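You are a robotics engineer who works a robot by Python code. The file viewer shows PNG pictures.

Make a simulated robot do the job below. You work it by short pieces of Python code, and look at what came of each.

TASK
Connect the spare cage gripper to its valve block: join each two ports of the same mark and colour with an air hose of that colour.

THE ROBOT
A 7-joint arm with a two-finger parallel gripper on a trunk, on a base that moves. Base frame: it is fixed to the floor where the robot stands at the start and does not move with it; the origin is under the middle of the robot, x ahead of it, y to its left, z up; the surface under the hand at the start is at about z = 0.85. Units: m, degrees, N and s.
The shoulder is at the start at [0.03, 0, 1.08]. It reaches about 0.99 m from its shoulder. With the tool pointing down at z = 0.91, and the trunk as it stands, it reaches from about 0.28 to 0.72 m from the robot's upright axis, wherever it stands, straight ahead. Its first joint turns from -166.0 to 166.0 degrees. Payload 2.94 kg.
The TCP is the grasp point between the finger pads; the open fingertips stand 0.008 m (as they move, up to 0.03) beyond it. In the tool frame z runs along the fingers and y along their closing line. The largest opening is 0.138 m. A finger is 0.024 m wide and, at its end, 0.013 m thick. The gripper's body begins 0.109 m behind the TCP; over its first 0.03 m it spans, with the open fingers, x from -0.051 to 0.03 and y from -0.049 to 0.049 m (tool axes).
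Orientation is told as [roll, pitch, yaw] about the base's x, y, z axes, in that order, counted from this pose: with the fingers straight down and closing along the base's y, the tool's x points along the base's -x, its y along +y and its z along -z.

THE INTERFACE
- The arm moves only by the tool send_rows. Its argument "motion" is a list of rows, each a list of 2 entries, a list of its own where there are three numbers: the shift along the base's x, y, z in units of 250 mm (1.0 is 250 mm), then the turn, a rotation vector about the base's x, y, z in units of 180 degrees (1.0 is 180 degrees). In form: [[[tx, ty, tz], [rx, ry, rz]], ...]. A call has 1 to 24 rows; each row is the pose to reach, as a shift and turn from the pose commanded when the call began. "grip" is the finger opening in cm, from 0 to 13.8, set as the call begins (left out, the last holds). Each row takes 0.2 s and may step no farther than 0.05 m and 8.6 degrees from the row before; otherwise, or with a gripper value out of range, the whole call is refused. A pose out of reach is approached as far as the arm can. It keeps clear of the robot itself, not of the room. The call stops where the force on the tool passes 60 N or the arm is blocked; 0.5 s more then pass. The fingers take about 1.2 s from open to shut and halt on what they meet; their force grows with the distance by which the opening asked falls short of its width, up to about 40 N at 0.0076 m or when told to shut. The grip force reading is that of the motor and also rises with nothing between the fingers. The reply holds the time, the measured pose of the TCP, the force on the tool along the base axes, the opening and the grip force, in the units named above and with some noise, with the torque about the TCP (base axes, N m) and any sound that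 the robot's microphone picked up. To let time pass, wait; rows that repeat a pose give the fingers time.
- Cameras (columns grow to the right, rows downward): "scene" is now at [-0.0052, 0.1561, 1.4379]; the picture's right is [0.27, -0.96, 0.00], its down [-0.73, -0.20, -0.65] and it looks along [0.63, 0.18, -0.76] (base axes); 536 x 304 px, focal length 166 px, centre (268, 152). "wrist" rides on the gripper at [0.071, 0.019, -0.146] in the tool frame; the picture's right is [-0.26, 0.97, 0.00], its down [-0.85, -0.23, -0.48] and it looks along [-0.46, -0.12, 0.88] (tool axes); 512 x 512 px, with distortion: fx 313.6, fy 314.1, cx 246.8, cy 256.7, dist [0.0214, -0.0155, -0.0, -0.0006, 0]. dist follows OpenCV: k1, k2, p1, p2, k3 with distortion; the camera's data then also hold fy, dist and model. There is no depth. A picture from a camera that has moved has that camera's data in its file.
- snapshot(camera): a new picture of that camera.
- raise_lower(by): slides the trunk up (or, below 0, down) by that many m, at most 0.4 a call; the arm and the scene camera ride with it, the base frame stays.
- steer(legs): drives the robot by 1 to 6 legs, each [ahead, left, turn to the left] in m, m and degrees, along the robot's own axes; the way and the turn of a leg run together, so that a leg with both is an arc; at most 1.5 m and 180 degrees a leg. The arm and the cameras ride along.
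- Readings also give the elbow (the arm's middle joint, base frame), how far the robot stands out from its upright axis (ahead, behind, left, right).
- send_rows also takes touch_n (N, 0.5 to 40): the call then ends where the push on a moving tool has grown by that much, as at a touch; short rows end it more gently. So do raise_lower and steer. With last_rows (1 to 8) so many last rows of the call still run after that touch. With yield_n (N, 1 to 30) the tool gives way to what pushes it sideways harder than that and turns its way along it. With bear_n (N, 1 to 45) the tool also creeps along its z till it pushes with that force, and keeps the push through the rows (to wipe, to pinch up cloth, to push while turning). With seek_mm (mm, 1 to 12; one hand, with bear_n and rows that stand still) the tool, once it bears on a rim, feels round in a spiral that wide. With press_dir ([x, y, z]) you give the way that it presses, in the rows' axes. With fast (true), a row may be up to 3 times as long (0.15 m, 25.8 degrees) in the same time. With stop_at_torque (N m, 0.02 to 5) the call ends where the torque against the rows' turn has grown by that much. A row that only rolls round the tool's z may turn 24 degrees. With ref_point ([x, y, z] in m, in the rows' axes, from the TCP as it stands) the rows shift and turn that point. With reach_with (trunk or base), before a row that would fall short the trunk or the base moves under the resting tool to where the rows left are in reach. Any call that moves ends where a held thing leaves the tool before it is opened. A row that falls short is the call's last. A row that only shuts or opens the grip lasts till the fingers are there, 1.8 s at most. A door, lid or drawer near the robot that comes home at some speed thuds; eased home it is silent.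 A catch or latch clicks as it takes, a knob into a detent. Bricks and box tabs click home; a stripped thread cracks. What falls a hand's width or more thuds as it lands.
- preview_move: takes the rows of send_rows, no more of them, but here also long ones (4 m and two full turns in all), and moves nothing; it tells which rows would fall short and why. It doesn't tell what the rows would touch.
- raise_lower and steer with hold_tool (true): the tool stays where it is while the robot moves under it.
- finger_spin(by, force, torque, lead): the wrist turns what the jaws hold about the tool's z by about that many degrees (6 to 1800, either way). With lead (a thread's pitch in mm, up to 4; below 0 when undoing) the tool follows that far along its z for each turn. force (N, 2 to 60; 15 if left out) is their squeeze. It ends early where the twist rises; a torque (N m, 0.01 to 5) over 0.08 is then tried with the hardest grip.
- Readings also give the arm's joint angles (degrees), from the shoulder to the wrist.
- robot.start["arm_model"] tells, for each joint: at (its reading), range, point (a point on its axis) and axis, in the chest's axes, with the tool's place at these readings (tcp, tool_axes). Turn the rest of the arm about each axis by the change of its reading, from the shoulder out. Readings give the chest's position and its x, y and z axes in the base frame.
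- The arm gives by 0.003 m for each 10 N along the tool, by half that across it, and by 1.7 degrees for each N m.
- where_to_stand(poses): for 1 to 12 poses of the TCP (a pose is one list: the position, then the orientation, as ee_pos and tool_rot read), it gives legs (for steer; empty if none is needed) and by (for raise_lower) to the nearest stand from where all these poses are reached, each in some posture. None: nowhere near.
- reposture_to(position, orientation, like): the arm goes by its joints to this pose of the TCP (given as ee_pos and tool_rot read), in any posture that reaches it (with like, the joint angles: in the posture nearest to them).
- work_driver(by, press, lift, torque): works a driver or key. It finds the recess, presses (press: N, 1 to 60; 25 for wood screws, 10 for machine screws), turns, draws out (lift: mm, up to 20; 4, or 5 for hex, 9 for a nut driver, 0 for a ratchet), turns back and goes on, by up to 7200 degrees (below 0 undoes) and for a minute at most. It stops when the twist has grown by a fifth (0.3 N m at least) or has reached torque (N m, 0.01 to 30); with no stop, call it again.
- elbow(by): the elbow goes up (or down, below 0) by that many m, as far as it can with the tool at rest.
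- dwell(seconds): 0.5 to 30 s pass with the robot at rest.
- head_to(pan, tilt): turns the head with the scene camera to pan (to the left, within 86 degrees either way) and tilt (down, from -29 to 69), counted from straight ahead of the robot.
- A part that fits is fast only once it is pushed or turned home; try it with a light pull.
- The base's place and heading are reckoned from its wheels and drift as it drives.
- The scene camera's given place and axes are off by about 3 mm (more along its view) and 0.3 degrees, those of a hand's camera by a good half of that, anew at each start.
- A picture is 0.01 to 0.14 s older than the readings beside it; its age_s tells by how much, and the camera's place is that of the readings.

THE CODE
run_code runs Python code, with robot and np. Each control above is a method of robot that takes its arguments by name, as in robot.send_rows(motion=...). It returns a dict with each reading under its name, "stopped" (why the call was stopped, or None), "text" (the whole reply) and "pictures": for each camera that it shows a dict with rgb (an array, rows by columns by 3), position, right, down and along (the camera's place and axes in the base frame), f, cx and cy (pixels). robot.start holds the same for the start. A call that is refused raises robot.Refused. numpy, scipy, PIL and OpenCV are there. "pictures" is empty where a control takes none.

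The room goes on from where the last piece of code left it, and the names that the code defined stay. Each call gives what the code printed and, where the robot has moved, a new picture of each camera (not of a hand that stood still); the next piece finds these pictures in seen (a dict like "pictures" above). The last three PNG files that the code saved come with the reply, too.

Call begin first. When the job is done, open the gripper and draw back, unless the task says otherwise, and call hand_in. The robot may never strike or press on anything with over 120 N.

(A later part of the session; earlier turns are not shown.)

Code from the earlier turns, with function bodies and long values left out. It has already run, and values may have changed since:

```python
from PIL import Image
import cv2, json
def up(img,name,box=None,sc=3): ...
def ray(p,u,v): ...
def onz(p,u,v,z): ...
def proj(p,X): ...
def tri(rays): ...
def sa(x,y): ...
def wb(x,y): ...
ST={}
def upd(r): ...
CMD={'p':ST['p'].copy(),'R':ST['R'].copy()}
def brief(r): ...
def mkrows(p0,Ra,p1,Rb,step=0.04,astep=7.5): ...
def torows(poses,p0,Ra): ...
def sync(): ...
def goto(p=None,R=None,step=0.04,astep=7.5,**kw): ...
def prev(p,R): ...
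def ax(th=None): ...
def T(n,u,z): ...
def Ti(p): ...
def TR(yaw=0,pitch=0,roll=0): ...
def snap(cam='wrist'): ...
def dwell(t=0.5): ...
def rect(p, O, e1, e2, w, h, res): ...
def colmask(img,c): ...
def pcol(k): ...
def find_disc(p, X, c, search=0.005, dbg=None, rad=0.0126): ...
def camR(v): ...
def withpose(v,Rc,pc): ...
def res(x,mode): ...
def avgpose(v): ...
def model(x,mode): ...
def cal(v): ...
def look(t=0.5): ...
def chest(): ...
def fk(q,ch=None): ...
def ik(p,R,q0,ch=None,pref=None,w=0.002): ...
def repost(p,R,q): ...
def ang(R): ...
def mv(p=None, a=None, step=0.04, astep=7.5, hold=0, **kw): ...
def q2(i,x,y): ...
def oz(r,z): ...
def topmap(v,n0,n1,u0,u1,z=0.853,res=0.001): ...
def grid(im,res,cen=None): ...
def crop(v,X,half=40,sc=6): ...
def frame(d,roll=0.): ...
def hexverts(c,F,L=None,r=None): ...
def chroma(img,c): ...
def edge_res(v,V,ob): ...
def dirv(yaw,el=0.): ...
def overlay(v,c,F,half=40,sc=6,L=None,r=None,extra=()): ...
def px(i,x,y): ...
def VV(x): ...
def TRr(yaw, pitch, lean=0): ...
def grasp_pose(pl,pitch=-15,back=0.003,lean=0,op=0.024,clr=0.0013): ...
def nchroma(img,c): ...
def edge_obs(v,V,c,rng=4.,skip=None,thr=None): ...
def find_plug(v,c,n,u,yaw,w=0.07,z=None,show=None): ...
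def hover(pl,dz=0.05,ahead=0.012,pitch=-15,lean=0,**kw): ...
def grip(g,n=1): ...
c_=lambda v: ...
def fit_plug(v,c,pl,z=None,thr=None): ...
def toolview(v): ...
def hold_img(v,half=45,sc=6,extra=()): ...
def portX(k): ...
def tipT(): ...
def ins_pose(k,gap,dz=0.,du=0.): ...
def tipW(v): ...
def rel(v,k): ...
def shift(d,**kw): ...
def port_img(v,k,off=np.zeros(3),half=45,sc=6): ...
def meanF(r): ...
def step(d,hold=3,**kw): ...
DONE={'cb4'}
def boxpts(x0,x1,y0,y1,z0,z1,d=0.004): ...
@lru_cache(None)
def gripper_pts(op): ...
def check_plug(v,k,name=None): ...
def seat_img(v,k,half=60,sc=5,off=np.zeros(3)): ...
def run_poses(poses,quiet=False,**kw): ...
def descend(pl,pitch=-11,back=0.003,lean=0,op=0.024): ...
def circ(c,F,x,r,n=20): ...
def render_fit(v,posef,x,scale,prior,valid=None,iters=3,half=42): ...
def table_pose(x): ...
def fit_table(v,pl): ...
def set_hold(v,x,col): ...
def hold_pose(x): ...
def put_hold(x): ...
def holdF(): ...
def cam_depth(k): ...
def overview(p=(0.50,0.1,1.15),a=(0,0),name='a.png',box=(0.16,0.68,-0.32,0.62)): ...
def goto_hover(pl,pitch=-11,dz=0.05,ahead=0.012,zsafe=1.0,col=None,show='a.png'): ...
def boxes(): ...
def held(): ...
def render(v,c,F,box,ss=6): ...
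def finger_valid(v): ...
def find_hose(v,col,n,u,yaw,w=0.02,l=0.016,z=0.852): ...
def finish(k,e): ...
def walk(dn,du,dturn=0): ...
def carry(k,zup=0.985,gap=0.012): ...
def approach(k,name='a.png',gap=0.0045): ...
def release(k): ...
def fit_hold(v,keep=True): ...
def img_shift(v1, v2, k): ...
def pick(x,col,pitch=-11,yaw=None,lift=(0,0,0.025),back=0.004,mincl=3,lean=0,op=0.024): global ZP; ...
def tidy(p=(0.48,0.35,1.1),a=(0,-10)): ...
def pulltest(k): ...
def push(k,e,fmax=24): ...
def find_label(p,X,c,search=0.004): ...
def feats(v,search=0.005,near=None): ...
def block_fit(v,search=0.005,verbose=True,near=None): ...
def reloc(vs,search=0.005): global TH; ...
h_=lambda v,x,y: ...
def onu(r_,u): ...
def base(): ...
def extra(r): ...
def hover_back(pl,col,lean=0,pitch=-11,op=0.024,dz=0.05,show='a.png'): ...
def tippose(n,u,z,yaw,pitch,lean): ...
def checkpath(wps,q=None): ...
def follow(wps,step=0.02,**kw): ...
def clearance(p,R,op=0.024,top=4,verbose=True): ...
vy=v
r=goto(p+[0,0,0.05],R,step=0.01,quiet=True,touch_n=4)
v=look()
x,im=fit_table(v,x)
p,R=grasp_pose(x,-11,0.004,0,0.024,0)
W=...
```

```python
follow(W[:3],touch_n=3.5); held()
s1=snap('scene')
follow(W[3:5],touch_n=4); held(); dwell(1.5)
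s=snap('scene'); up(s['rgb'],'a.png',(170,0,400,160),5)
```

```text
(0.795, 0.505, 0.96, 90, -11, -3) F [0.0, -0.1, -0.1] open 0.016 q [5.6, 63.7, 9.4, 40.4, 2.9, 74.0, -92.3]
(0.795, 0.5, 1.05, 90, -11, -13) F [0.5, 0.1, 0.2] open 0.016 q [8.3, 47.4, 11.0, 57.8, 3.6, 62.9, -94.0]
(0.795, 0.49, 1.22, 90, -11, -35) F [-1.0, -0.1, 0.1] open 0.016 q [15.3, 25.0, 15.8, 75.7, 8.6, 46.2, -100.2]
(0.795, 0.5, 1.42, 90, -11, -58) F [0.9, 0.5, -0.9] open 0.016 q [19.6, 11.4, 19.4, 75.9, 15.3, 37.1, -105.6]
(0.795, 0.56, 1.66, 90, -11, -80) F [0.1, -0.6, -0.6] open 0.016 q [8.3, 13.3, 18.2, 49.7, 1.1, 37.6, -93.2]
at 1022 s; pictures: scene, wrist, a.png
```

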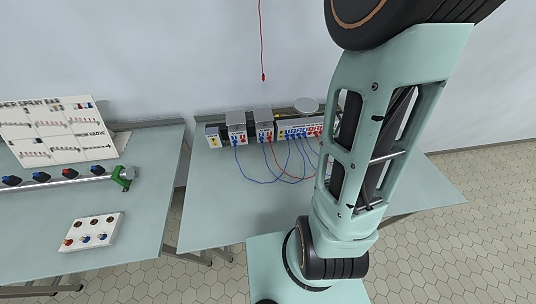

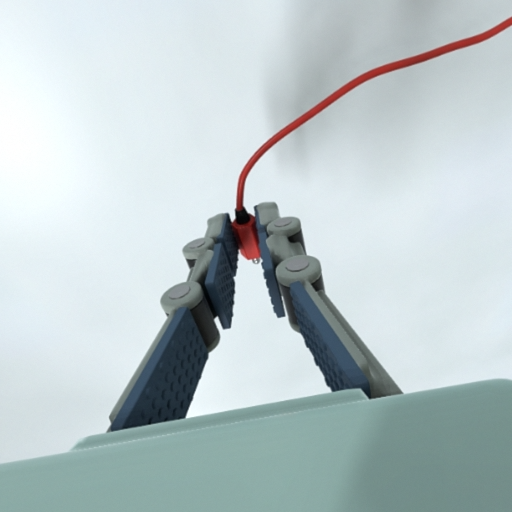

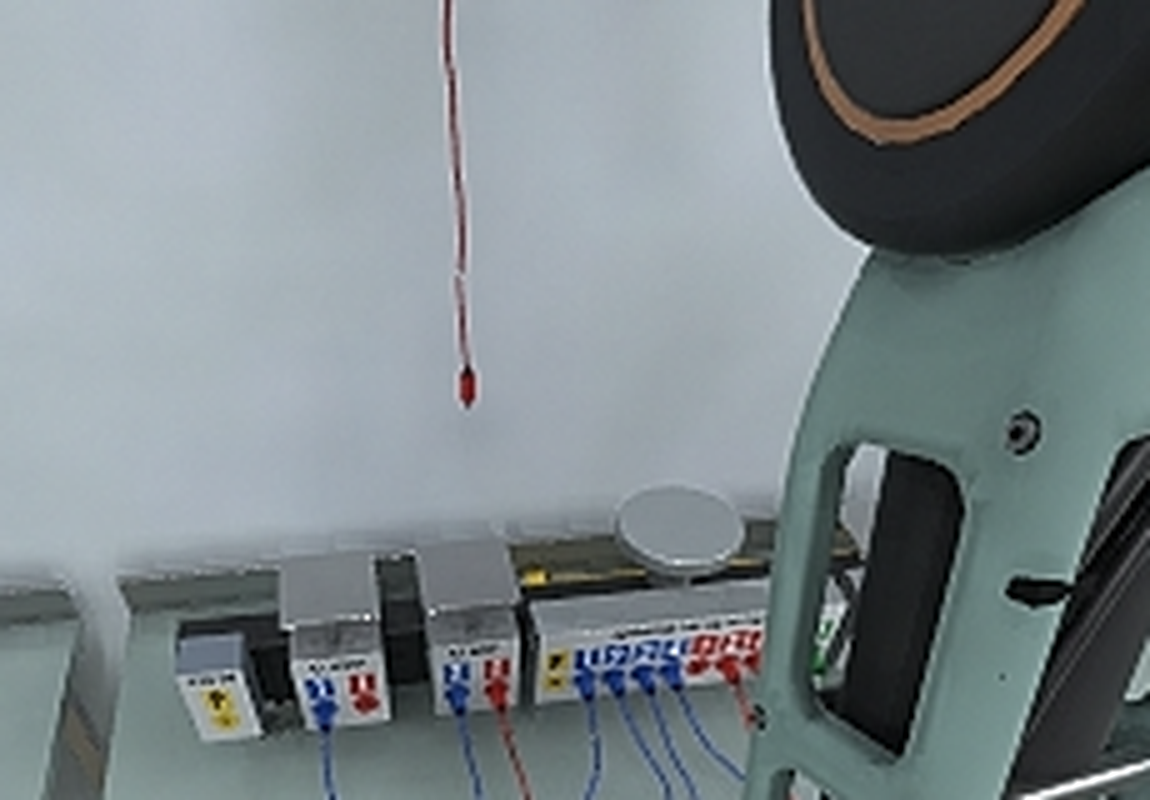

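```python
follow(W[5:]); held()
walk(-0.15,0); held()
W2=[(0.40,0.40,1.60,90,-11,-52),(0.31,0.34,1.44,90,-11,-25),(0.31,0.41,1.36,90,-11,-15),(0.31,0.55,1.24,90,-11,-5),(0.31,0.66,1.10,90,-11,0),(0.32,0.72,0.99,90,-11,0)]
checkpath(W2)
```

```text
(0.66, 0.56, 1.66, 90, -11, -68) F [0.5, 0.1, -0.8] open 0.016 q [11.5, -0.9, 16.8, 54.5, 6.8, 58.2, -91.1]
t 1026.5 pos [0.3684 0.635  1.6715] rot [-68.4, -4.2, 111.1] F [-0.3, 0.2, -0.7] T [0.01, 0.01, -0.04] open 0.016 ff 40.0 stop None
   | stops so far: 1
base n,u [-0.086   0.4704] heading 11.2 chest z 1.176
(0.4, 0.4, 1.6, 90, -11, -52) [  44.   -5.   12.   56.   36.   86. -115.] 0.0 0.0 elbow [-0.05  0.47  1.54] cl 486.7
(0.31, 0.34, 1.44, 90, -11, -25) [  52.   -6.   11.   72.   26.  100. -125.] 0.0 0.0 elbow [-0.05  0.48  1.54] cl 513.8
(0.31, 0.41, 1.36, 90, -11, -15) [  39.   -9.   13.   86.   18.   93. -114.] 0.0 0.0 elbow [-0.07  0.49  1.54] cl 452.6
(0.31, 0.55, 1.24, 90, -11, -5) [ 15.  -7.  16. 103.  13.  79. -91.] 0.0 0.0 elbow [-0.07  0.48  1.54] cl 364.8
(0.31, 0.66, 1.1, 90, -11, 0) [ -3.   5.  17. 113.  10.  58. -74.] 0.0 0.0 elbow [0.01 0.48 1.53] cl 301.2
(0.32, 0.72, 0.99, 90, -11, 0) [-12.  19.  17. 116.   6.  41. -66.] 0.0 0.0 elbow [0.09 0.51 1.5 ] cl 250.3
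every row is in reach
at 1027 s; pictures: scene, wrist
```

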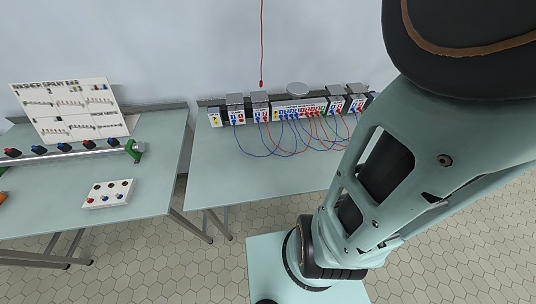

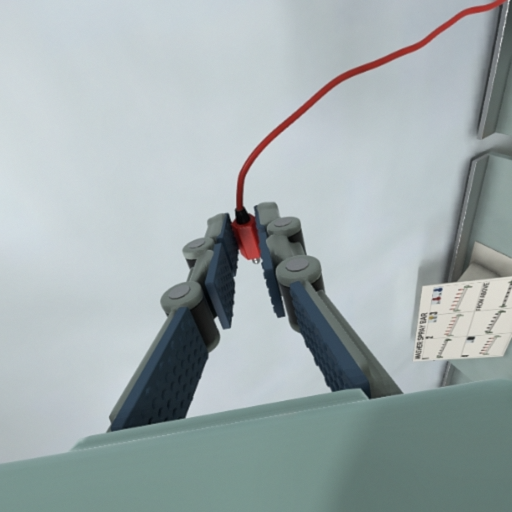

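```python
follow(W2[:2]); held(); dwell(1.5)
follow(W2[2:],step=0.015); held(); dwell(1)
s=snap('scene'); up(s['rgb'],'a.png',(170,70,420,230),5)
```

```text
(0.4, 0.4, 1.6, 90, -11, -52) F [0.4, 0.9, 0.7] open 0.016 q [-36.1, -9.2, -49.9, 56.4, 16.7, 82.1, -106.6]
(0.31, 0.34, 1.44, 90, -11, -25) F [0.6, 0.5, -0.5] open 0.016 q [-32.0, -12.6, -53.2, 72.8, 9.7, 95.5, -111.9]
(0.31, 0.41, 1.36, 90, -11, -15) F [0.6, 0.1, -0.5] open 0.016 q [-31.4, -13.6, -41.2, 86.8, 4.5, 90.3, -100.3]
(0.31, 0.55, 1.24, 90, -11, -5) F [-0.5, -1.5, 0.0] open 0.016 q [-35.5, -8.4, -28.3, 103.2, 6.7, 77.6, -83.9]
(0.31, 0.66, 1.1, 90, -11, 0) F [-0.1, -0.1, 0.0] open 0.016 q [-46.8, 5.3, -28.8, 113.6, 15.4, 58.8, -79.0]
(0.32, 0.72, 0.99, 90, -11, 0) F [-0.4, 0.3, 0.3] open 0.016 q [-50.5, 20.6, -27.8, 115.8, 28.5, 44.4, -85.2]
at 1050 s; pictures: scene, wrist, a.png
```

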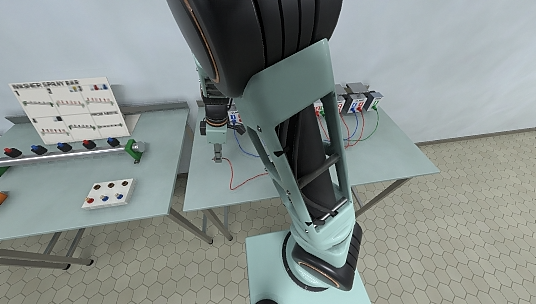

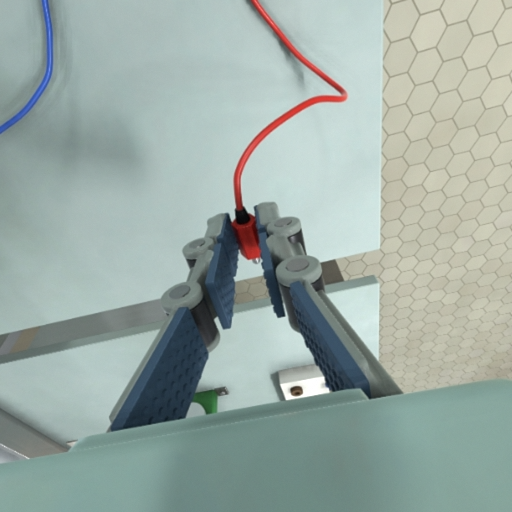

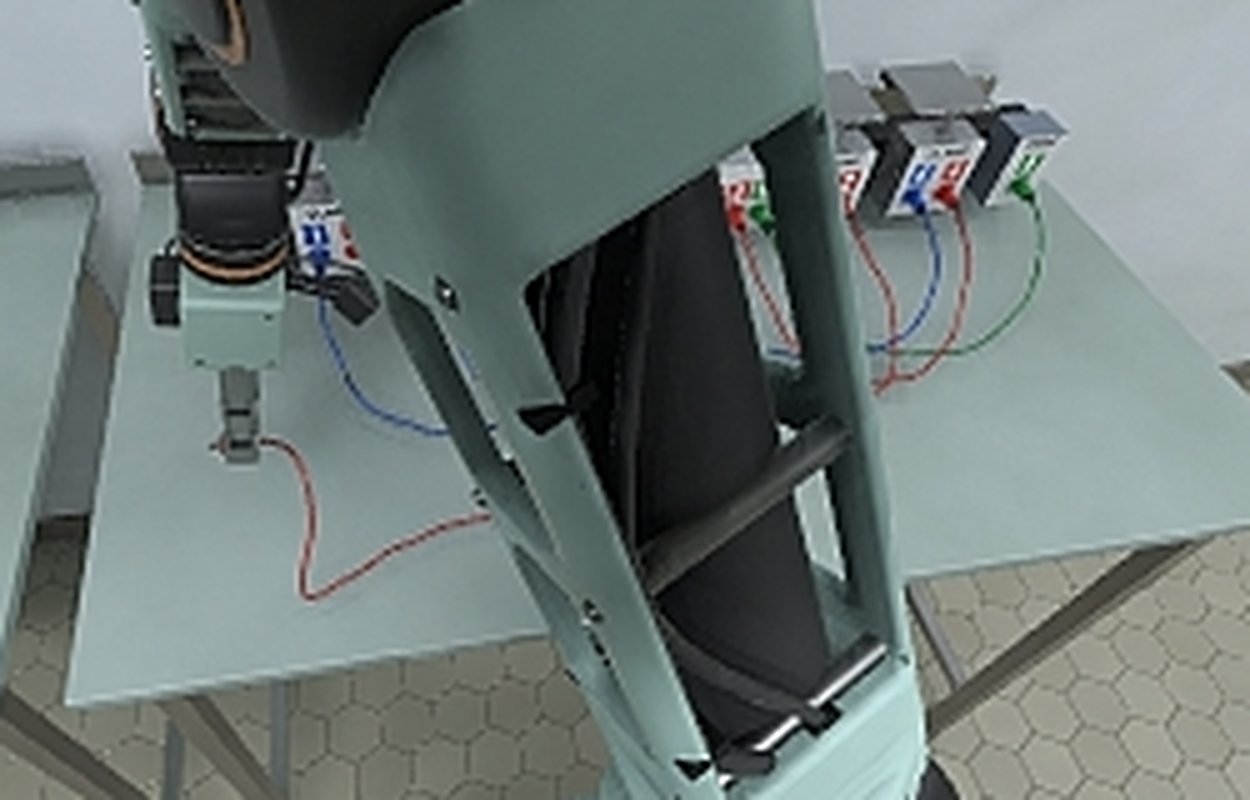

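```python
r=mv((0.44,0.68,1.0),(30,-11),step=0.02,astep=5,quiet=True); held(); print(r['joint angles'])
vs=[]
for u in (0.66,0.53):
    r=mv((0.52,u,1.01),(0,-14),step=0.02,astep=5,quiet=True); held(); vs.append(look()); print(r['joint angles'],r['elbow'])
reloc(vs,search=0.007)
reloc(vs)
```

```text
[-53.0, 35.3, -41.4, 103.1, 36.9, 43.4, -36.2]
[-53.0, 46.2, -50.4, 89.4, 40.8, 48.8, -7.7] [-0.0053, 0.685, 1.4103]
[-40.4, 41.2, -48.5, 96.7, 42.0, 45.7, -23.7] [0.0352, 0.6326, 1.4352]
15 obs ['cP', 'cb1', 'cb2', 'cr1', 'cr2', 'vP', 'vb1', 'vb2', 'vb3', 'vb4', 'vr1'] rms 0.64 dn,du,dz mm [-0.4474  1.0969  0.1362] dyaw 0.05290828703534019
TH 10.86994218018304 {'n': 0.6158082604196009, 'z': np.float64(0.9253280039456281)} du 0.002123209628293682
15 obs ['cP', 'cb1', 'cb2', 'cr1', 'cr2', 'vP', 'vb1', 'vb2', 'vb3', 'vb4', 'vr1'] rms 0.64 dn,du,dz mm [ 0.0043  0.0019 -0.003 ] dyaw -0.0007574238022392318
TH 10.8691847563808 {'n': 0.6158060532380761, 'z': np.float64(0.9253249827139001)} du 0.0021332665891311
at 1058 s; pictures: scene, wrist
```

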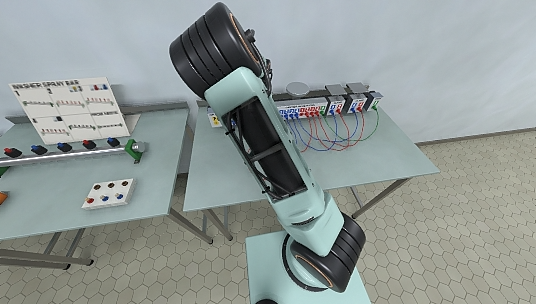

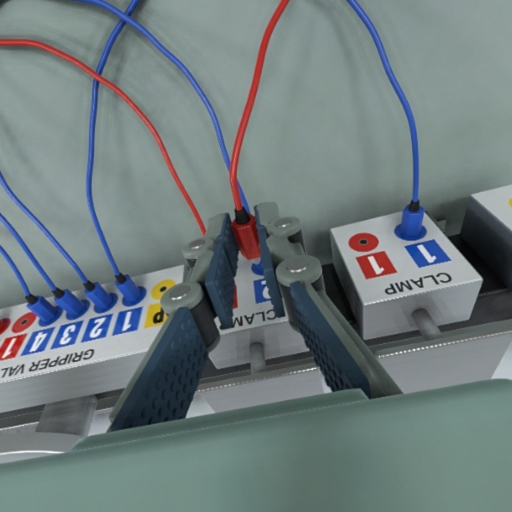

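```python
r=upd(robot.elbow(by=0.08)); print(r['joint angles'],r['elbow'],r['stopped']); held()
e=carry('cr1'); print(ST['r']['joint angles'])
```

```text
[-25.8, 34.2, -26.5, 96.8, 21.1, 39.5, -8.9] [0.0483, 0.5733, 1.4545] None
hold fit mm [-5.1611 -0.4856 26.7092] tilt 10.1 roll -0 rms 6.4 open 0.0160
marks ['vP', 'cP', 'cb2L', 'cr2L'] offset mm [-0.4919 -0.5133 -0.6899] rms 0.14
port-tip mm [  6.5635   0.0611 -18.526 ] dir [1.     0.0017 0.006 ]
marks ['cP', 'cb2L', 'cr2L'] offset mm [ 0.0709 -0.1323 -0.1372] rms 0.09
port-tip mm [ 4.5809 -0.068  -0.8727] dir [1.     0.0011 0.006 ]
marks ['cP', 'cb2L', 'cr2L'] offset mm [ 0.2414 -0.7631  0.0522] rms 0.04
port-tip mm [ 4.5291 -0.1536  0.1609] dir [1.     0.0001 0.0068]
[-27.5, 51.7, -23.4, 74.4, 21.2, 47.8, 1.4] F [-0.0809  0.321  -0.34  ] 0.016
clear [(4.6, 'tip-1', 'c1'), (4.7, 'tip+1', 'c1'), (7.7, 'knuckle+1', 'c1'), (7.7, 'knuckle-1', 'c1')]
[-27.5, 51.7, -23.4, 74.4, 21.2, 47.8, 1.4]
at 1067 s; pictures: scene, wrist, c.png, a.png
```

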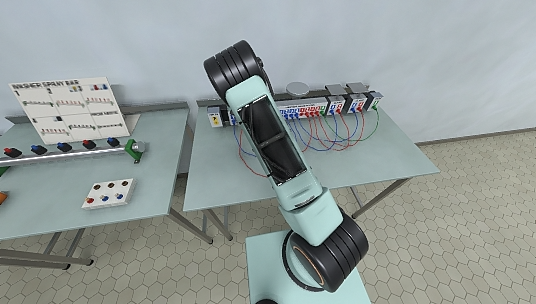

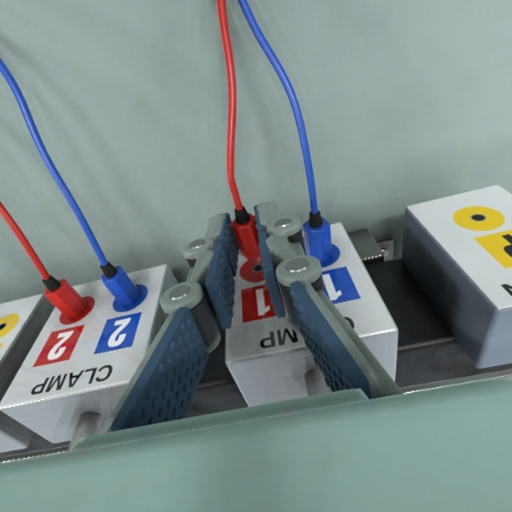

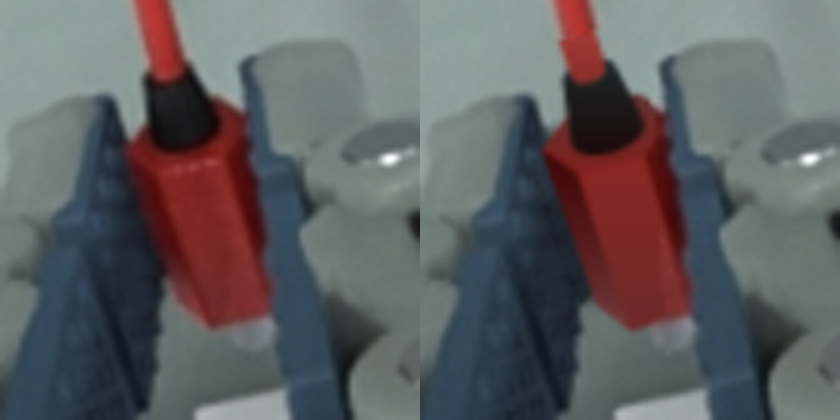

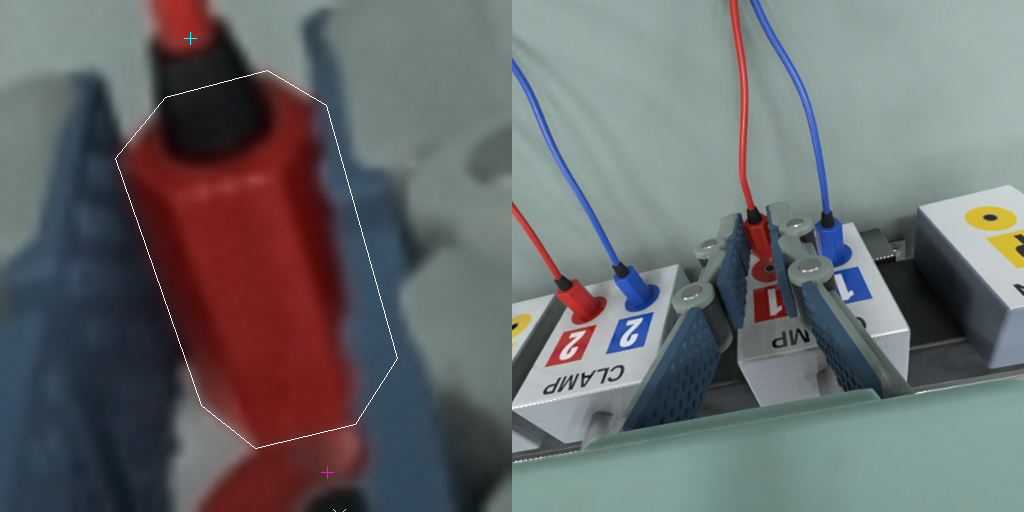

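```python
if finish('cr1',e):
    v=overview((0.42,0.45,1.17),(0,0),box=(0.16,0.68,0.05,0.9))
```

```text
| ['heard: snap']
0:(0.1 0.3 0.2) 2:(-0.6 -0.4 -1.6) 4:(-2.7 -1.4 -1.9) 6:(-5.0 -1.0 -0.2) 8:(-6.6 -1.3 -1.4) 10:(-9.7 -1.2 0.8) 12:(-11.6 -2.7 1.3) 14:(-10.0 -2.0 0.2)SNAP 16:(-12.1 -1.3 0.6) 18:(-17.0 -2.4 2.3) 20:(-21.0 -2.7 2.3)
seated depth [-9.9145  0.2483  0.6085] snap True
pull [ 4.5004 -0.691  -3.12  ] label shift px [0.25 0.5 ]
rest [ 2.7623 -0.622  -0.6   ]
OK 0.016
released 0.0203 0.1 [ 0.528  -0.0607 -0.2   ] []
q [-22.7, 17.9, -32.2, 91.4, 10.0, 73.4, -10.6] elbow [-0.0191, 0.5145, 1.5128]
at 1085 s; pictures: scene, wrist, b.png, a.png
```

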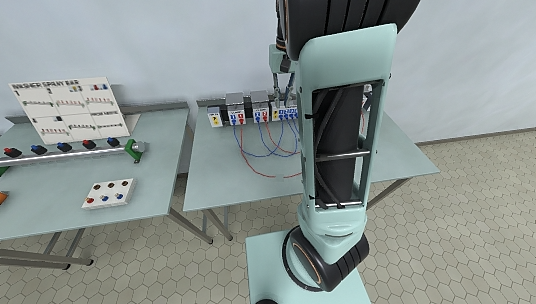

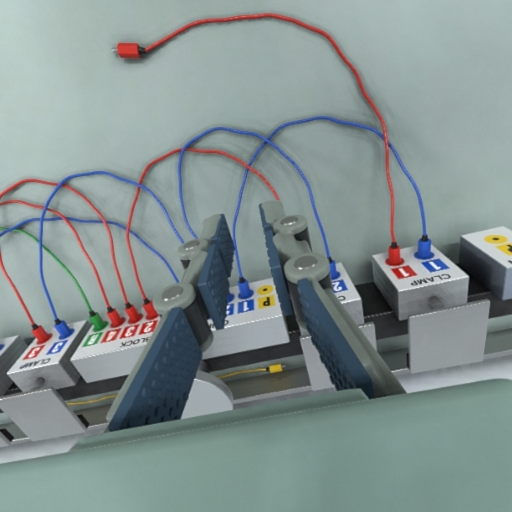

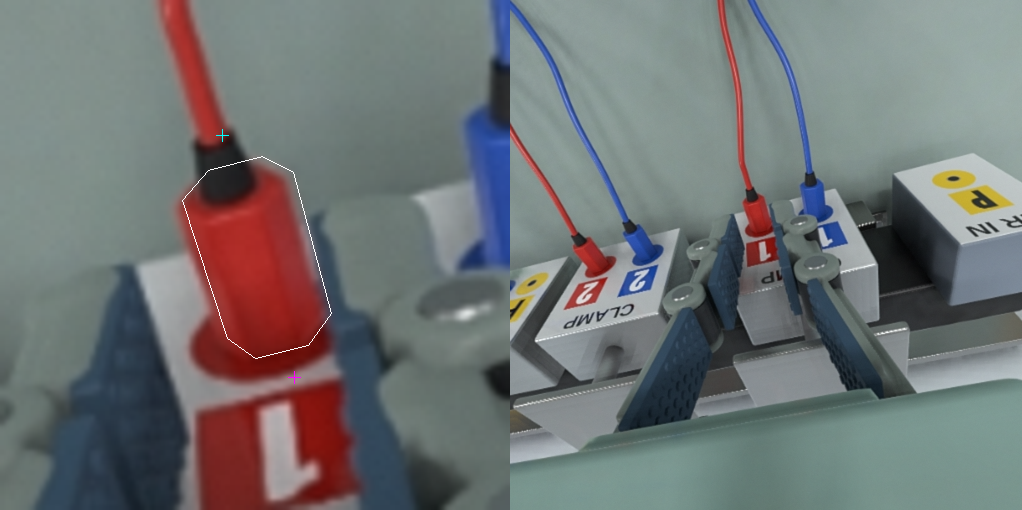

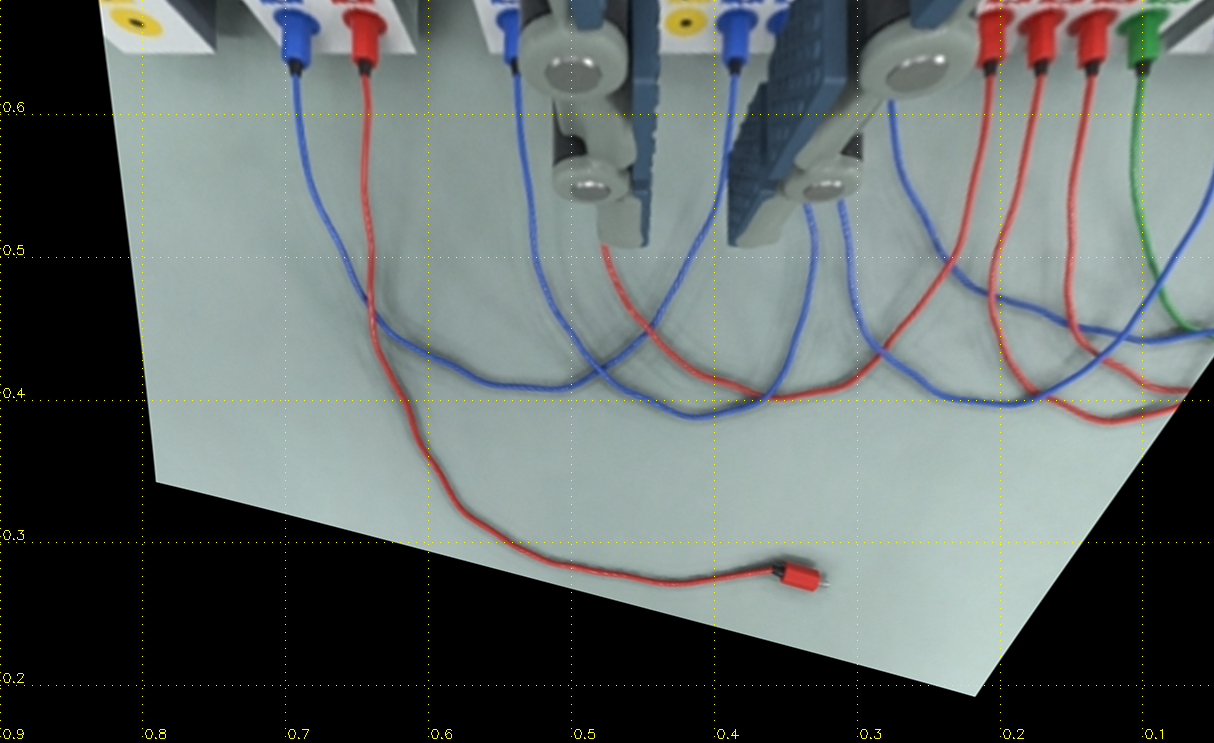

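```python
tidy((0.36,0.38,1.08),(-40,-10))
x=goto_hover([0.276,0.339,-103],col='r')
```

```text
t 1088.8 pos [0.2821 0.4416 1.0796] rot [-0.3, -9.8, -29.0] F [0.1, -0.4, -0.1] T [-0.01, 0.0, -0.01] open 0.0207 ff 0.0 stop None
   | stops so far: 1
q [4.4, 8.0, -5.2, 118.5, -6.3, 45.4, 35.0]
q [3.3, 22.3, -12.6, 132.0, -14.3, 26.2, 101.2] elbow [0.0238, 0.4658, 1.4955]
plug r n,u,yaw [   0.2753    0.3418 -105.8859] rms 0.90 pts 55 score 48
table fit n,u,yaw,el,roll [   0.2753    0.3422 -106.231     0.1142    3.1064] rms 5.3
clear [(231.3, 'cam', 'cr2'), (237.0, 'cam', 'vb1'), (238.0, 'cam', 'cb2')]
at 1093 s; pictures: scene, wrist, a.png
```

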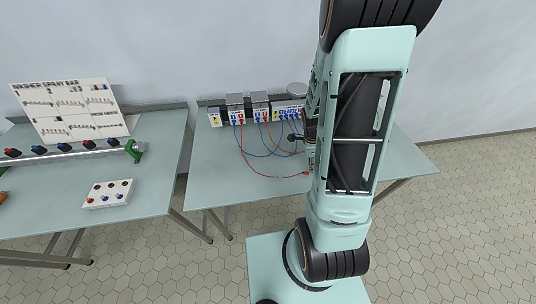

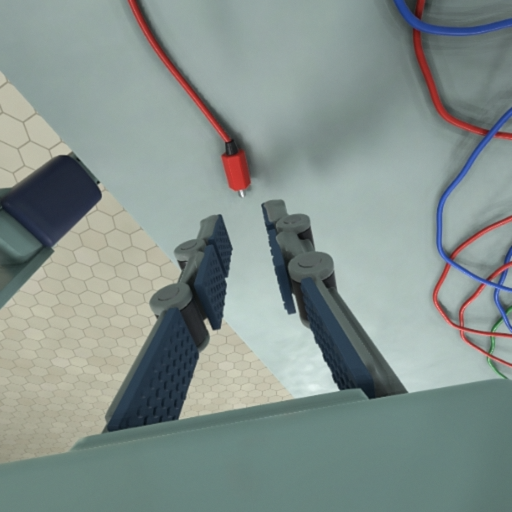

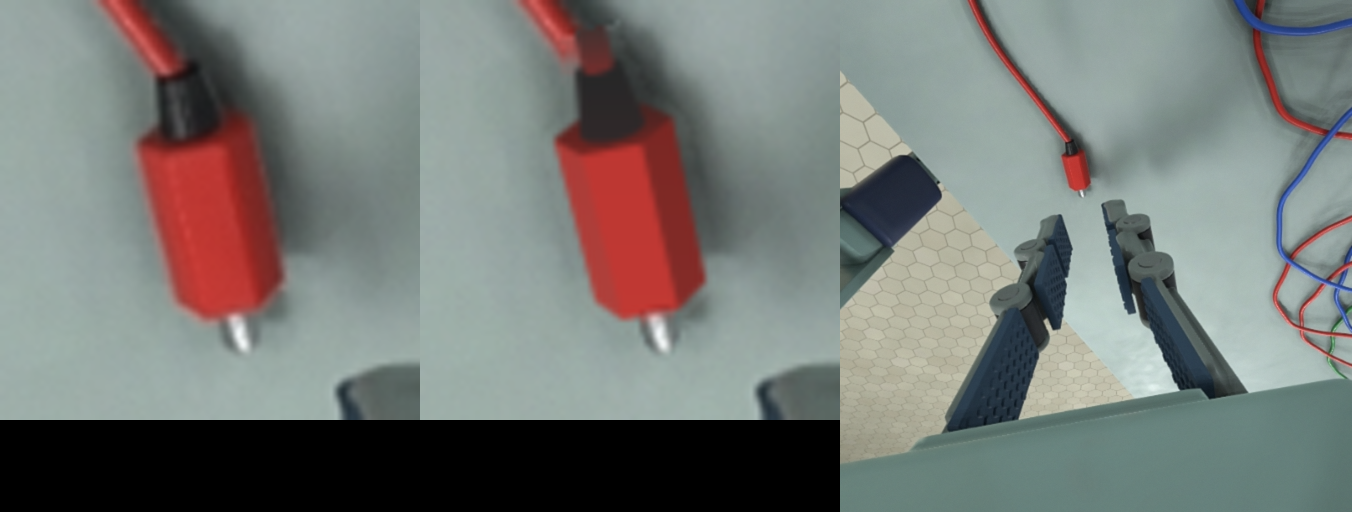

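```python
v2=pick(x,'r')
```

```text
clear [(231.0, 'cam', 'cr2'), (237.0, 'cam', 'vb1')]
in hand [-1.9457  0.6778 30.1567] tilt 11.7 yaw off 0.3
corr mm [1.2161 1.9579 0.    ] touch True dz mm -0.6 F [ 0.3683 -0.2031  0.68  ]
pre-close [   0.2755    0.3425 -106.6256    0.3089    0.4334] rms 5.1
in hand [-5.3421 -0.2506 26.6067] tilt 11.0 yaw off -0.3
open 0.016 39.3 F [0.2961 0.0042 0.69  ]
hold fit mm [-5.8279 -0.3647 26.5747] tilt 11.2 roll -1 rms 8.3 open 0.0160
at 1101 s; pictures: scene, wrist, b.png
```

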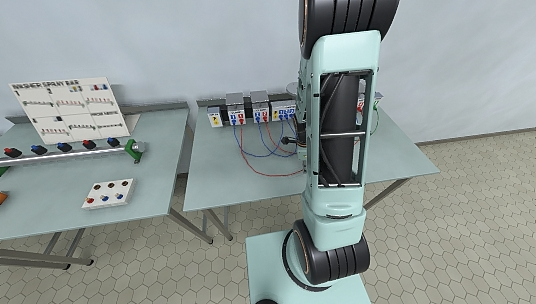

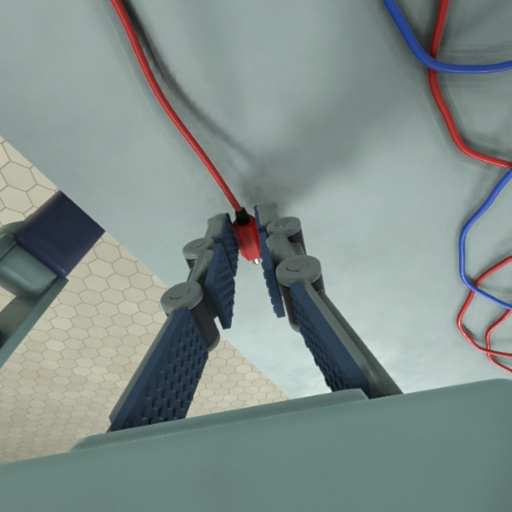

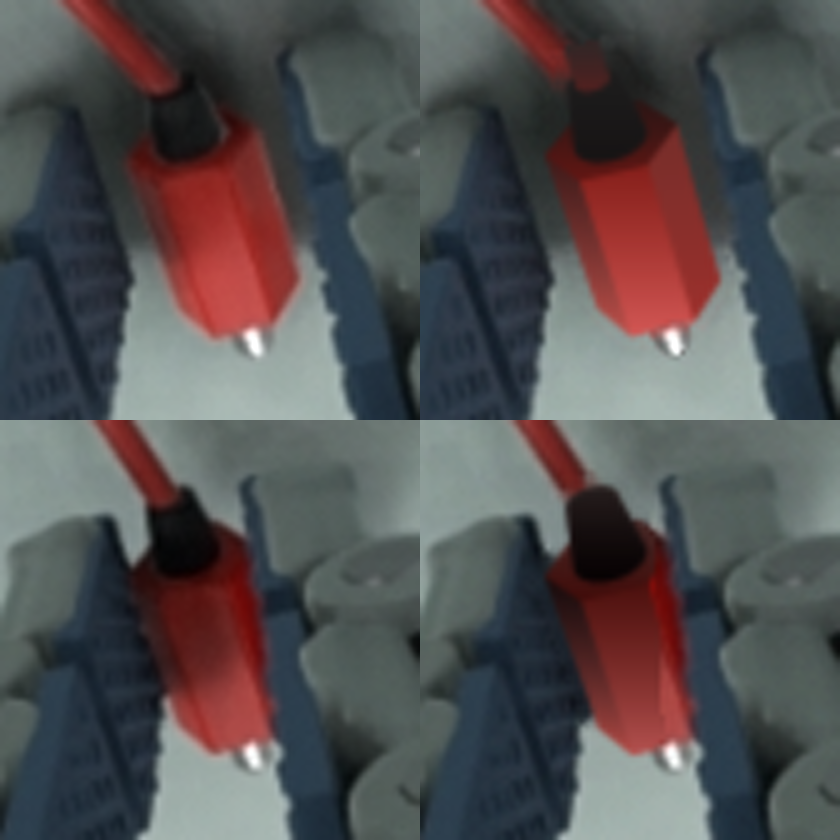

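```python
e=carry('vr1'); print(ST['r']['joint angles'])
```

```text
hold fit mm [-5.9538 -0.3072 26.6873] tilt 10.2 roll 0 rms 6.2 open 0.0160
marks ['vRL', 'vr4L', 'vb3L', 'vb2L', 'vb1L', 'vP'] offset mm [-1.011  -0.358  -0.2412] rms 0.12
port-tip mm [  4.2596   0.1149 -17.9799] dir [0.9999 0.0022 0.0032]
marks ['vRL', 'vr4L', 'vb3L', 'vb2L', 'vb1L', 'vP'] offset mm [-0.699  -0.1319 -0.5259] rms 0.16
port-tip mm [ 4.7928 -0.2101 -1.2077] dir [1.     0.0018 0.0036]
marks ['vRL', 'vr4L', 'vb3L', 'vb2L', 'vb1L', 'vP'] offset mm [-0.9825  0.0263 -0.3788] rms 0.15
port-tip mm [ 4.8168 -0.2219  0.3004] dir [1.     0.0016 0.0023]
[30.7, 52.9, 21.0, 71.1, -17.3, 49.1, -8.4] F [-0.4072  0.1596 -0.25  ] 0.016
clear [(1.1, 'tip+1', 'vb4'), (1.8, 'tip-1', 'vr2'), (7.5, 'tip+1', 'valve'), (7.5, 'tip-1', 'valve')]
[30.7, 52.9, 21.0, 71.1, -17.3, 49.1, -8.4]
at 1112 s; pictures: scene, wrist, c.png, a.png
```

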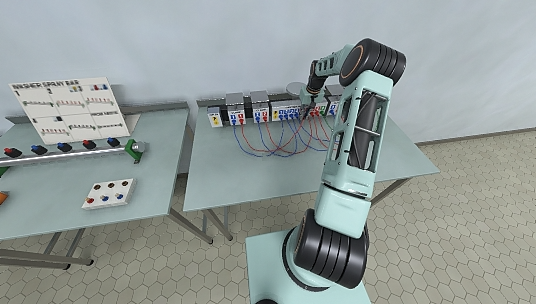

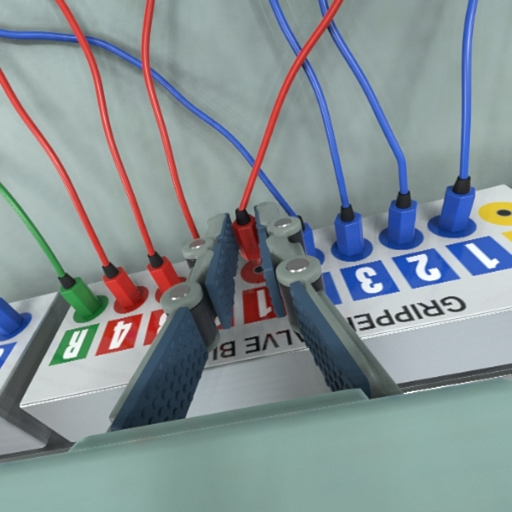

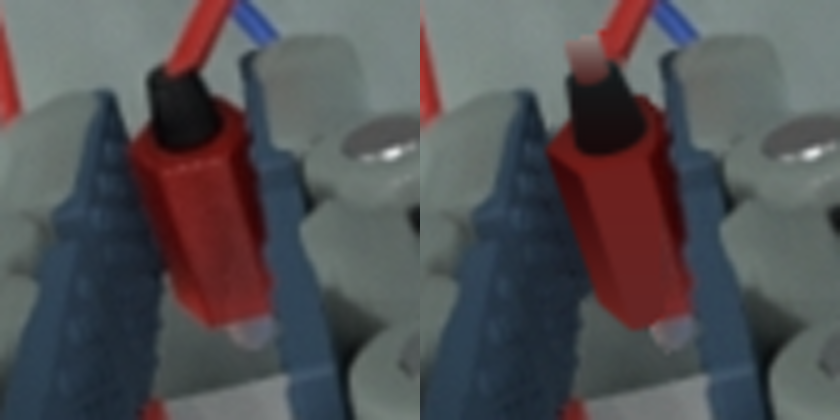

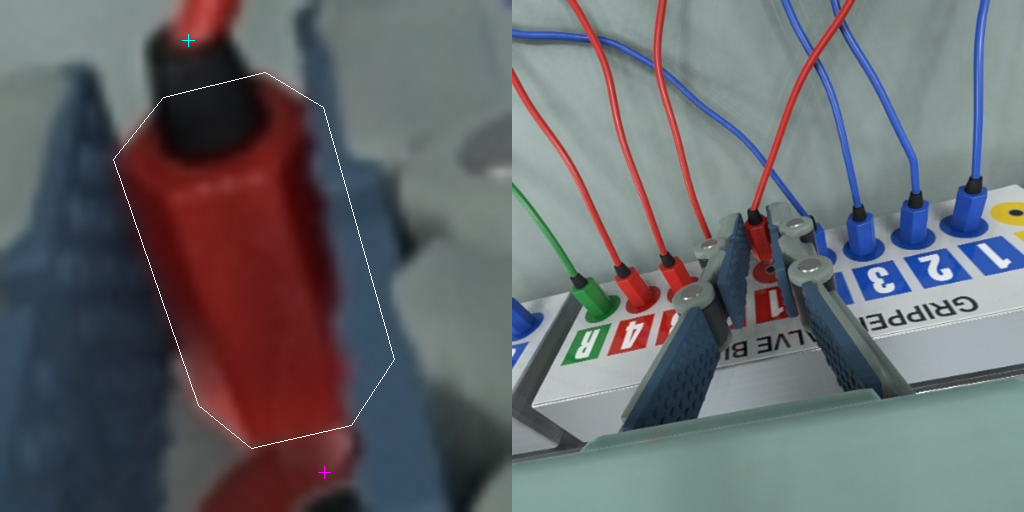

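```python
ok=finish('vr1',e); print(len(DONE))
```

```text
| ['heard: snap']
0:(0.3 0.1 -0.3) 2:(-1.0 0.2 -0.3) 4:(-3.2 0.6 -0.2) 6:(-4.8 0.4 -0.2) 8:(-6.3 0.5 0.2) 10:(-10.1 0.6 0.8) 12:(-12.5 1.4 2.0) 14:(-10.0 0.8 0.7)SNAP 16:(-12.0 1.8 0.9) 18:(-16.3 2.6 1.6) 20:(-20.7 2.1 2.8)
seated depth [-10.1518  -0.0573   0.645 ] snap True
pull [ 3.9186 -1.2819 -2.87  ] label shift px [0.   0.75]
rest [0.0838 0.3301 0.07  ]
OK 0.016
released 0.0196 0.3 [-0.0397  0.0585  0.08  ] []
18
at 1127 s; pictures: scene, wrist, b.png
```

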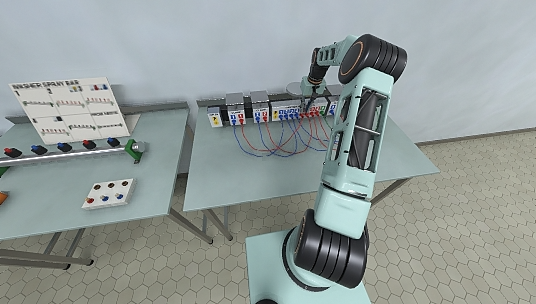

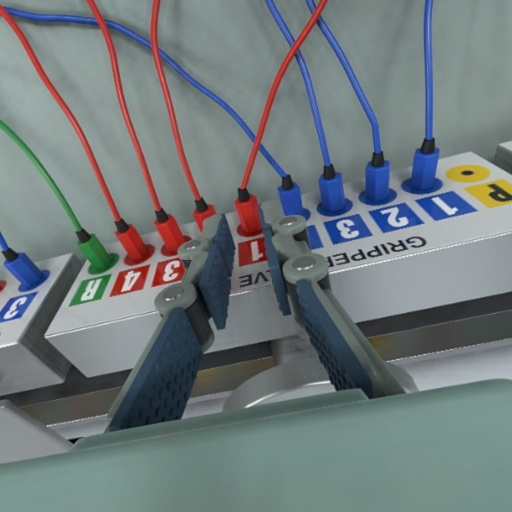

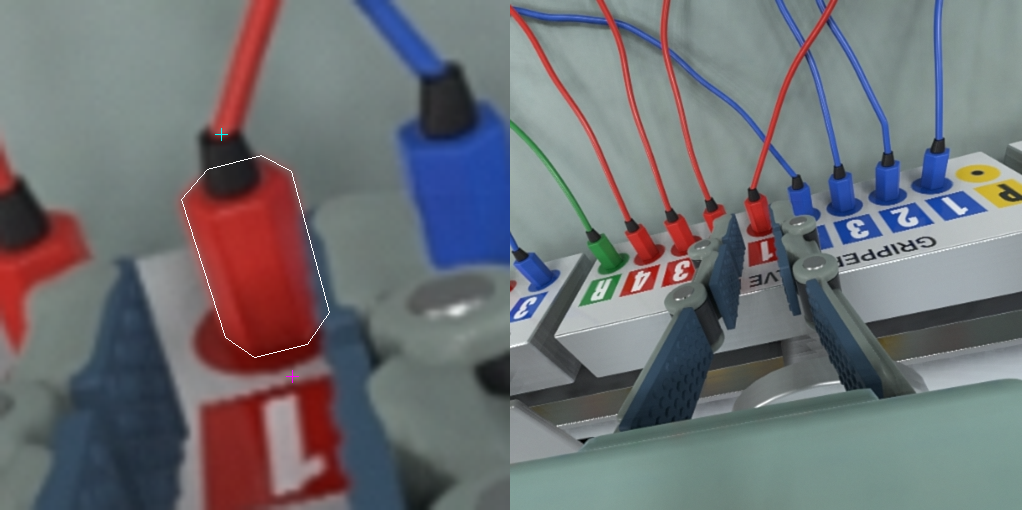

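```python
mv((0.53,0.30,1.05),(0,-8),quiet=True)
tidy((0.36,0.45,1.15),(0,-8))
walk(0,-0.07)
walk(0.11,0)
walk(0.064-base()[0],0)
vs=[]
for u in (0.50,0.30):
    r=mv((0.52,u,1.03),(0,-14),quiet=True); vs.append(look())
reloc(vs); print(base(),r['joint angles'])
```

```text
t 1131.1 pos [0.2679 0.5088 1.1495] rot [0.2, -7.8, 10.9] F [0.7, 0.1, -0.7] T [0.01, 0.03, -0.04] open 0.0196 ff 0.1 stop None
   | stops so far: 1
q [18.0, 2.1, 14.8, 112.8, 0.0, 57.2, -2.8]
t 1132.7 pos [0.2823 0.4412 1.1484] rot [0.2, -7.8, 11.0] F [-0.6, -0.5, 0.3] T [0.02, -0.02, -0.01] open 0.0196 ff 0.1 stop None
   | stops so far: 1
base n,u [-0.0869  0.4   ] heading 11.4 chest z 1.1772
t 1134.1 pos [0.3893 0.463  1.1484] rot [0.1, -7.8, 11.0] F [0.5, 0.1, 0.6] T [0.0, 0.03, 0.01] open 0.0196 ff 0.2 stop None
   | stops so far: 1
base n,u [0.0263 0.4006] heading 11.5 chest z 1.176
t 1135.2 pos [0.4257 0.4712 1.1487] rot [0.1, -7.8, 11.0] F [1.3, -0.2, 0.0] T [-0.03, 0.02, 0.01] open 0.0196 ff 0.0 stop None
   | stops so far: 1
base n,u [0.0615 0.3969] heading 11.6 chest z 1.1766
16 obs ['cb1', 'cb3', 'cr1', 'cr2', 'cr3', 'vP', 'vR', 'vb1', 'vb2', 'vb3', 'vb4', 'vr1', 'vr2'] rms 0.24 dn,du,dz mm [-0.1274  0.6128 -0.4928] dyaw 0.05684547362795567
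TH 10.926030230008756 {'n': 0.6160204220504782, 'z': np.float64(0.9248321714857144)} du 0.0021349667624917523
[0.0621 0.3969] [30.1, 12.1, 15.0, 124.2, 1.4, 30.4, -16.5]
at 1139 s; pictures: scene, wrist
```

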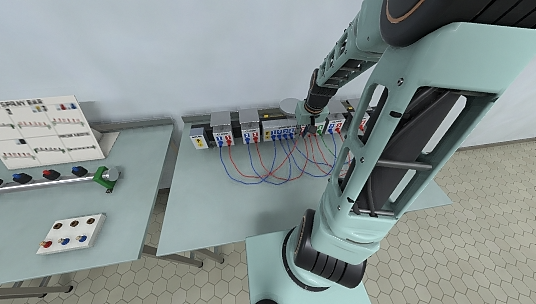

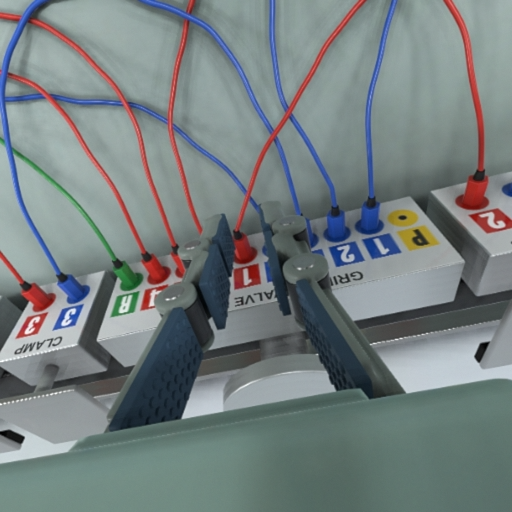

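```python
for lean in (10,14,17):
    for z in (1.1,1.0,0.93,0.856):
        n=0.856-(z-0.856)*np.tan(np.radians(lean))
        p,R=tippose(n,0.396,z,-90,0,lean); q,e1,e2=ik(p,R,np.array([0,60,0,40,0,70,90.]))
        print(lean,z,round(n,3),q.round(0),round(e1,4),end=' '); clearance(p,R,0.018,top=5)
```

```text
10 1.1 0.813 [ 1. 57. -0. 29.  0. 83. 90.] 0.0 clear [(63.2, 'body', 'wall'), (63.5, 'knuckle+1', 'wall'), (65.9, 'prox+1', 'wall'), (67.2, 'tip+1', 'wall'), (69.2, 'cam', 'wall')]
10 1.0 0.831 [ 1. 62. -0. 36.  0. 72. 90.] 0.0 clear [(45.6, 'body', 'wall'), (45.9, 'knuckle+1', 'wall'), (48.2, 'prox+1', 'wall'), (49.5, 'tip+1', 'wall'), (51.6, 'cam', 'wall')]
10 0.93 0.843 [ 1. 70. -0. 33.  0. 68. 90.] 0.0 clear [(27.2, 'tip+1', 'rail'), (30.5, 'body', 'flange'), (33.3, 'body', 'wall'), (33.5, 'knuckle+1', 'wall'), (35.9, 'prox+1', 'wall')]
10 0.856 0.856 [ 1. 83.  0. 18.  0. 69. 90.] 0.0 clear [(-10.8, 'knuckle+1', 'rail'), (-7.9, 'tip+1', 'rail'), (20.2, 'body', 'wall'), (20.5, 'knuckle+1', 'wall'), (22.2, 'tip-1', 'rail')]
14 1.1 0.795 [ 1. 45. -0. 53.  0. 68. 90.] 0.0 clear [(78.5, 'tip-1', 'flange'), (83.8, 'knuckle+1', 'wall'), (85.3, 'tip+1', 'wall'), (90.1, 'prox+1', 'wall'), (91.3, 'body', 'wall')]
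14 1.0 0.82 [ 1. 54. -0. 53.  0. 59. 90.] 0.0 clear [(52.8, 'knuckle-1', 'flange'), (57.5, 'prox-1', 'flange'), (58.9, 'knuckle+1', 'wall'), (60.4, 'tip+1', 'wall'), (63.7, 'tip-1', 'flange')]
14 0.93 0.838 [ 1. 62. -0. 49.  0. 55. 90.] 0.0 clear [(19.7, 'body', 'flange'), (30.2, 'tip+1', 'rail'), (41.4, 'knuckle+1', 'wall'), (42.9, 'tip+1', 'wall'), (45.5, 'tip-1', 'rail')]
14 0.856 0.856 [ 1. 73.  0. 39.  0. 54. 90.] 0.0 clear [(-9.0, 'knuckle+1', 'rail'), (-7.5, 'tip+1', 'rail'), (13.1, 'body', 'flange'), (22.1, 'tip-1', 'rail'), (22.8, 'wrist', 'flange')]
17 1.1 0.781 [ 1. 39. -0. 64.  0. 60. 90.] 0.0 clear [(72.7, 'tip-1', 'flange'), (90.3, 'knuckle-1', 'flange'), (91.2, 'tip+1', 'flange'), (91.7, 'tip-1', 'platec2'), (99.4, 'tip+1', 'wall')]
17 1.0 0.812 [ 1. 49. -0. 63.  0. 51. 90.] 0.0 clear [(46.1, 'knuckle-1', 'flange'), (50.8, 'prox-1', 'flange'), (57.4, 'tip-1', 'flange'), (66.4, 'knuckle-1', 'platec2'), (68.8, 'tip+1', 'wall')]
17 0.93 0.833 [ 1. 58.  0. 58.  0. 47. 90.] 0.0 clear [(12.7, 'body', 'flange'), (33.1, 'tip+1', 'rail'), (41.8, 'prox-1', 'flange'), (44.7, 'body', 'platec2'), (47.4, 'tip+1', 'wall')]
17 0.856 0.856 [ 1. 69.  0. 48.  0. 46. 90.] 0.0 clear [(-7.2, 'tip+1', 'rail'), (-7.1, 'knuckle+1', 'rail'), (5.7, 'body', 'flange'), (14.3, 'wrist', 'flange'), (21.9, 'tip-1', 'rail')]
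at 1139 s; pictures: none, as the robot has not moved
```

```python
mv((0.55,0.40,1.16),(0,-8),quiet=True)
r=mv((0.70,0.42,1.17),(-90,-11),quiet=True,grip=2.4); print(r['joint angles'])
p,R=tippose(0.80,0.40,1.10,-90,-11,13); r=goto(p,R,quiet=True,step=0.02); print(r['joint angles'])
vA=look()
p,R=tippose(0.828,0.39,0.935,-90,-11,12); clearance(p,R); r=goto(p,R,quiet=True,step=0.01,touch_n=4); print(r['joint angles'],r['stopped'])
vB=look()
xy=find_plug(vB,'y',0.855,0.396,90); xy,imy=fit_table(vB,xy)
Image.fromarray(topmap(vA,0.70,0.92,-0.3,0.5,z=0.854,res=0.0006)).save('a.png')
im=np.ascontiguousarray(topmap(vB,0.82,0.90,0.30,0.46,z=0.850,res=0.00015))
for n in np.arange(0.83,0.90,0.01):
    c=int((0.90-n)/0.00015); im[c,::12]=(255,0,255); cv2.putText(im,'%.2f'%n,(2,c-3),0,0.45,(255,0,255))
Image.fromarray(im).save('b.png')
```

```text
[-4.1, 40.6, 4.4, 53.4, -14.0, 87.6, 98.8]
[-3.3, 48.9, 2.8, 46.3, -15.0, 73.5, 99.6]
clear [(35.2, 'tip+1', 'rail'), (39.0, 'body', 'flange'), (39.0, 'body', 'platec2'), (46.1, 'knuckle+1', 'wall')]
[-2.4, 62.8, 2.7, 46.4, -16.2, 60.7, 101.7] None
plug y n,u,yaw [ 0.8547  0.3951 89.2523] rms 0.86 pts 52 score 43
table fit n,u,yaw,el,roll [ 0.855   0.3963 88.6725 -0.9054  2.4919] rms 5.5
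at 1154 s; pictures: scene, wrist, a.png, b.png
```

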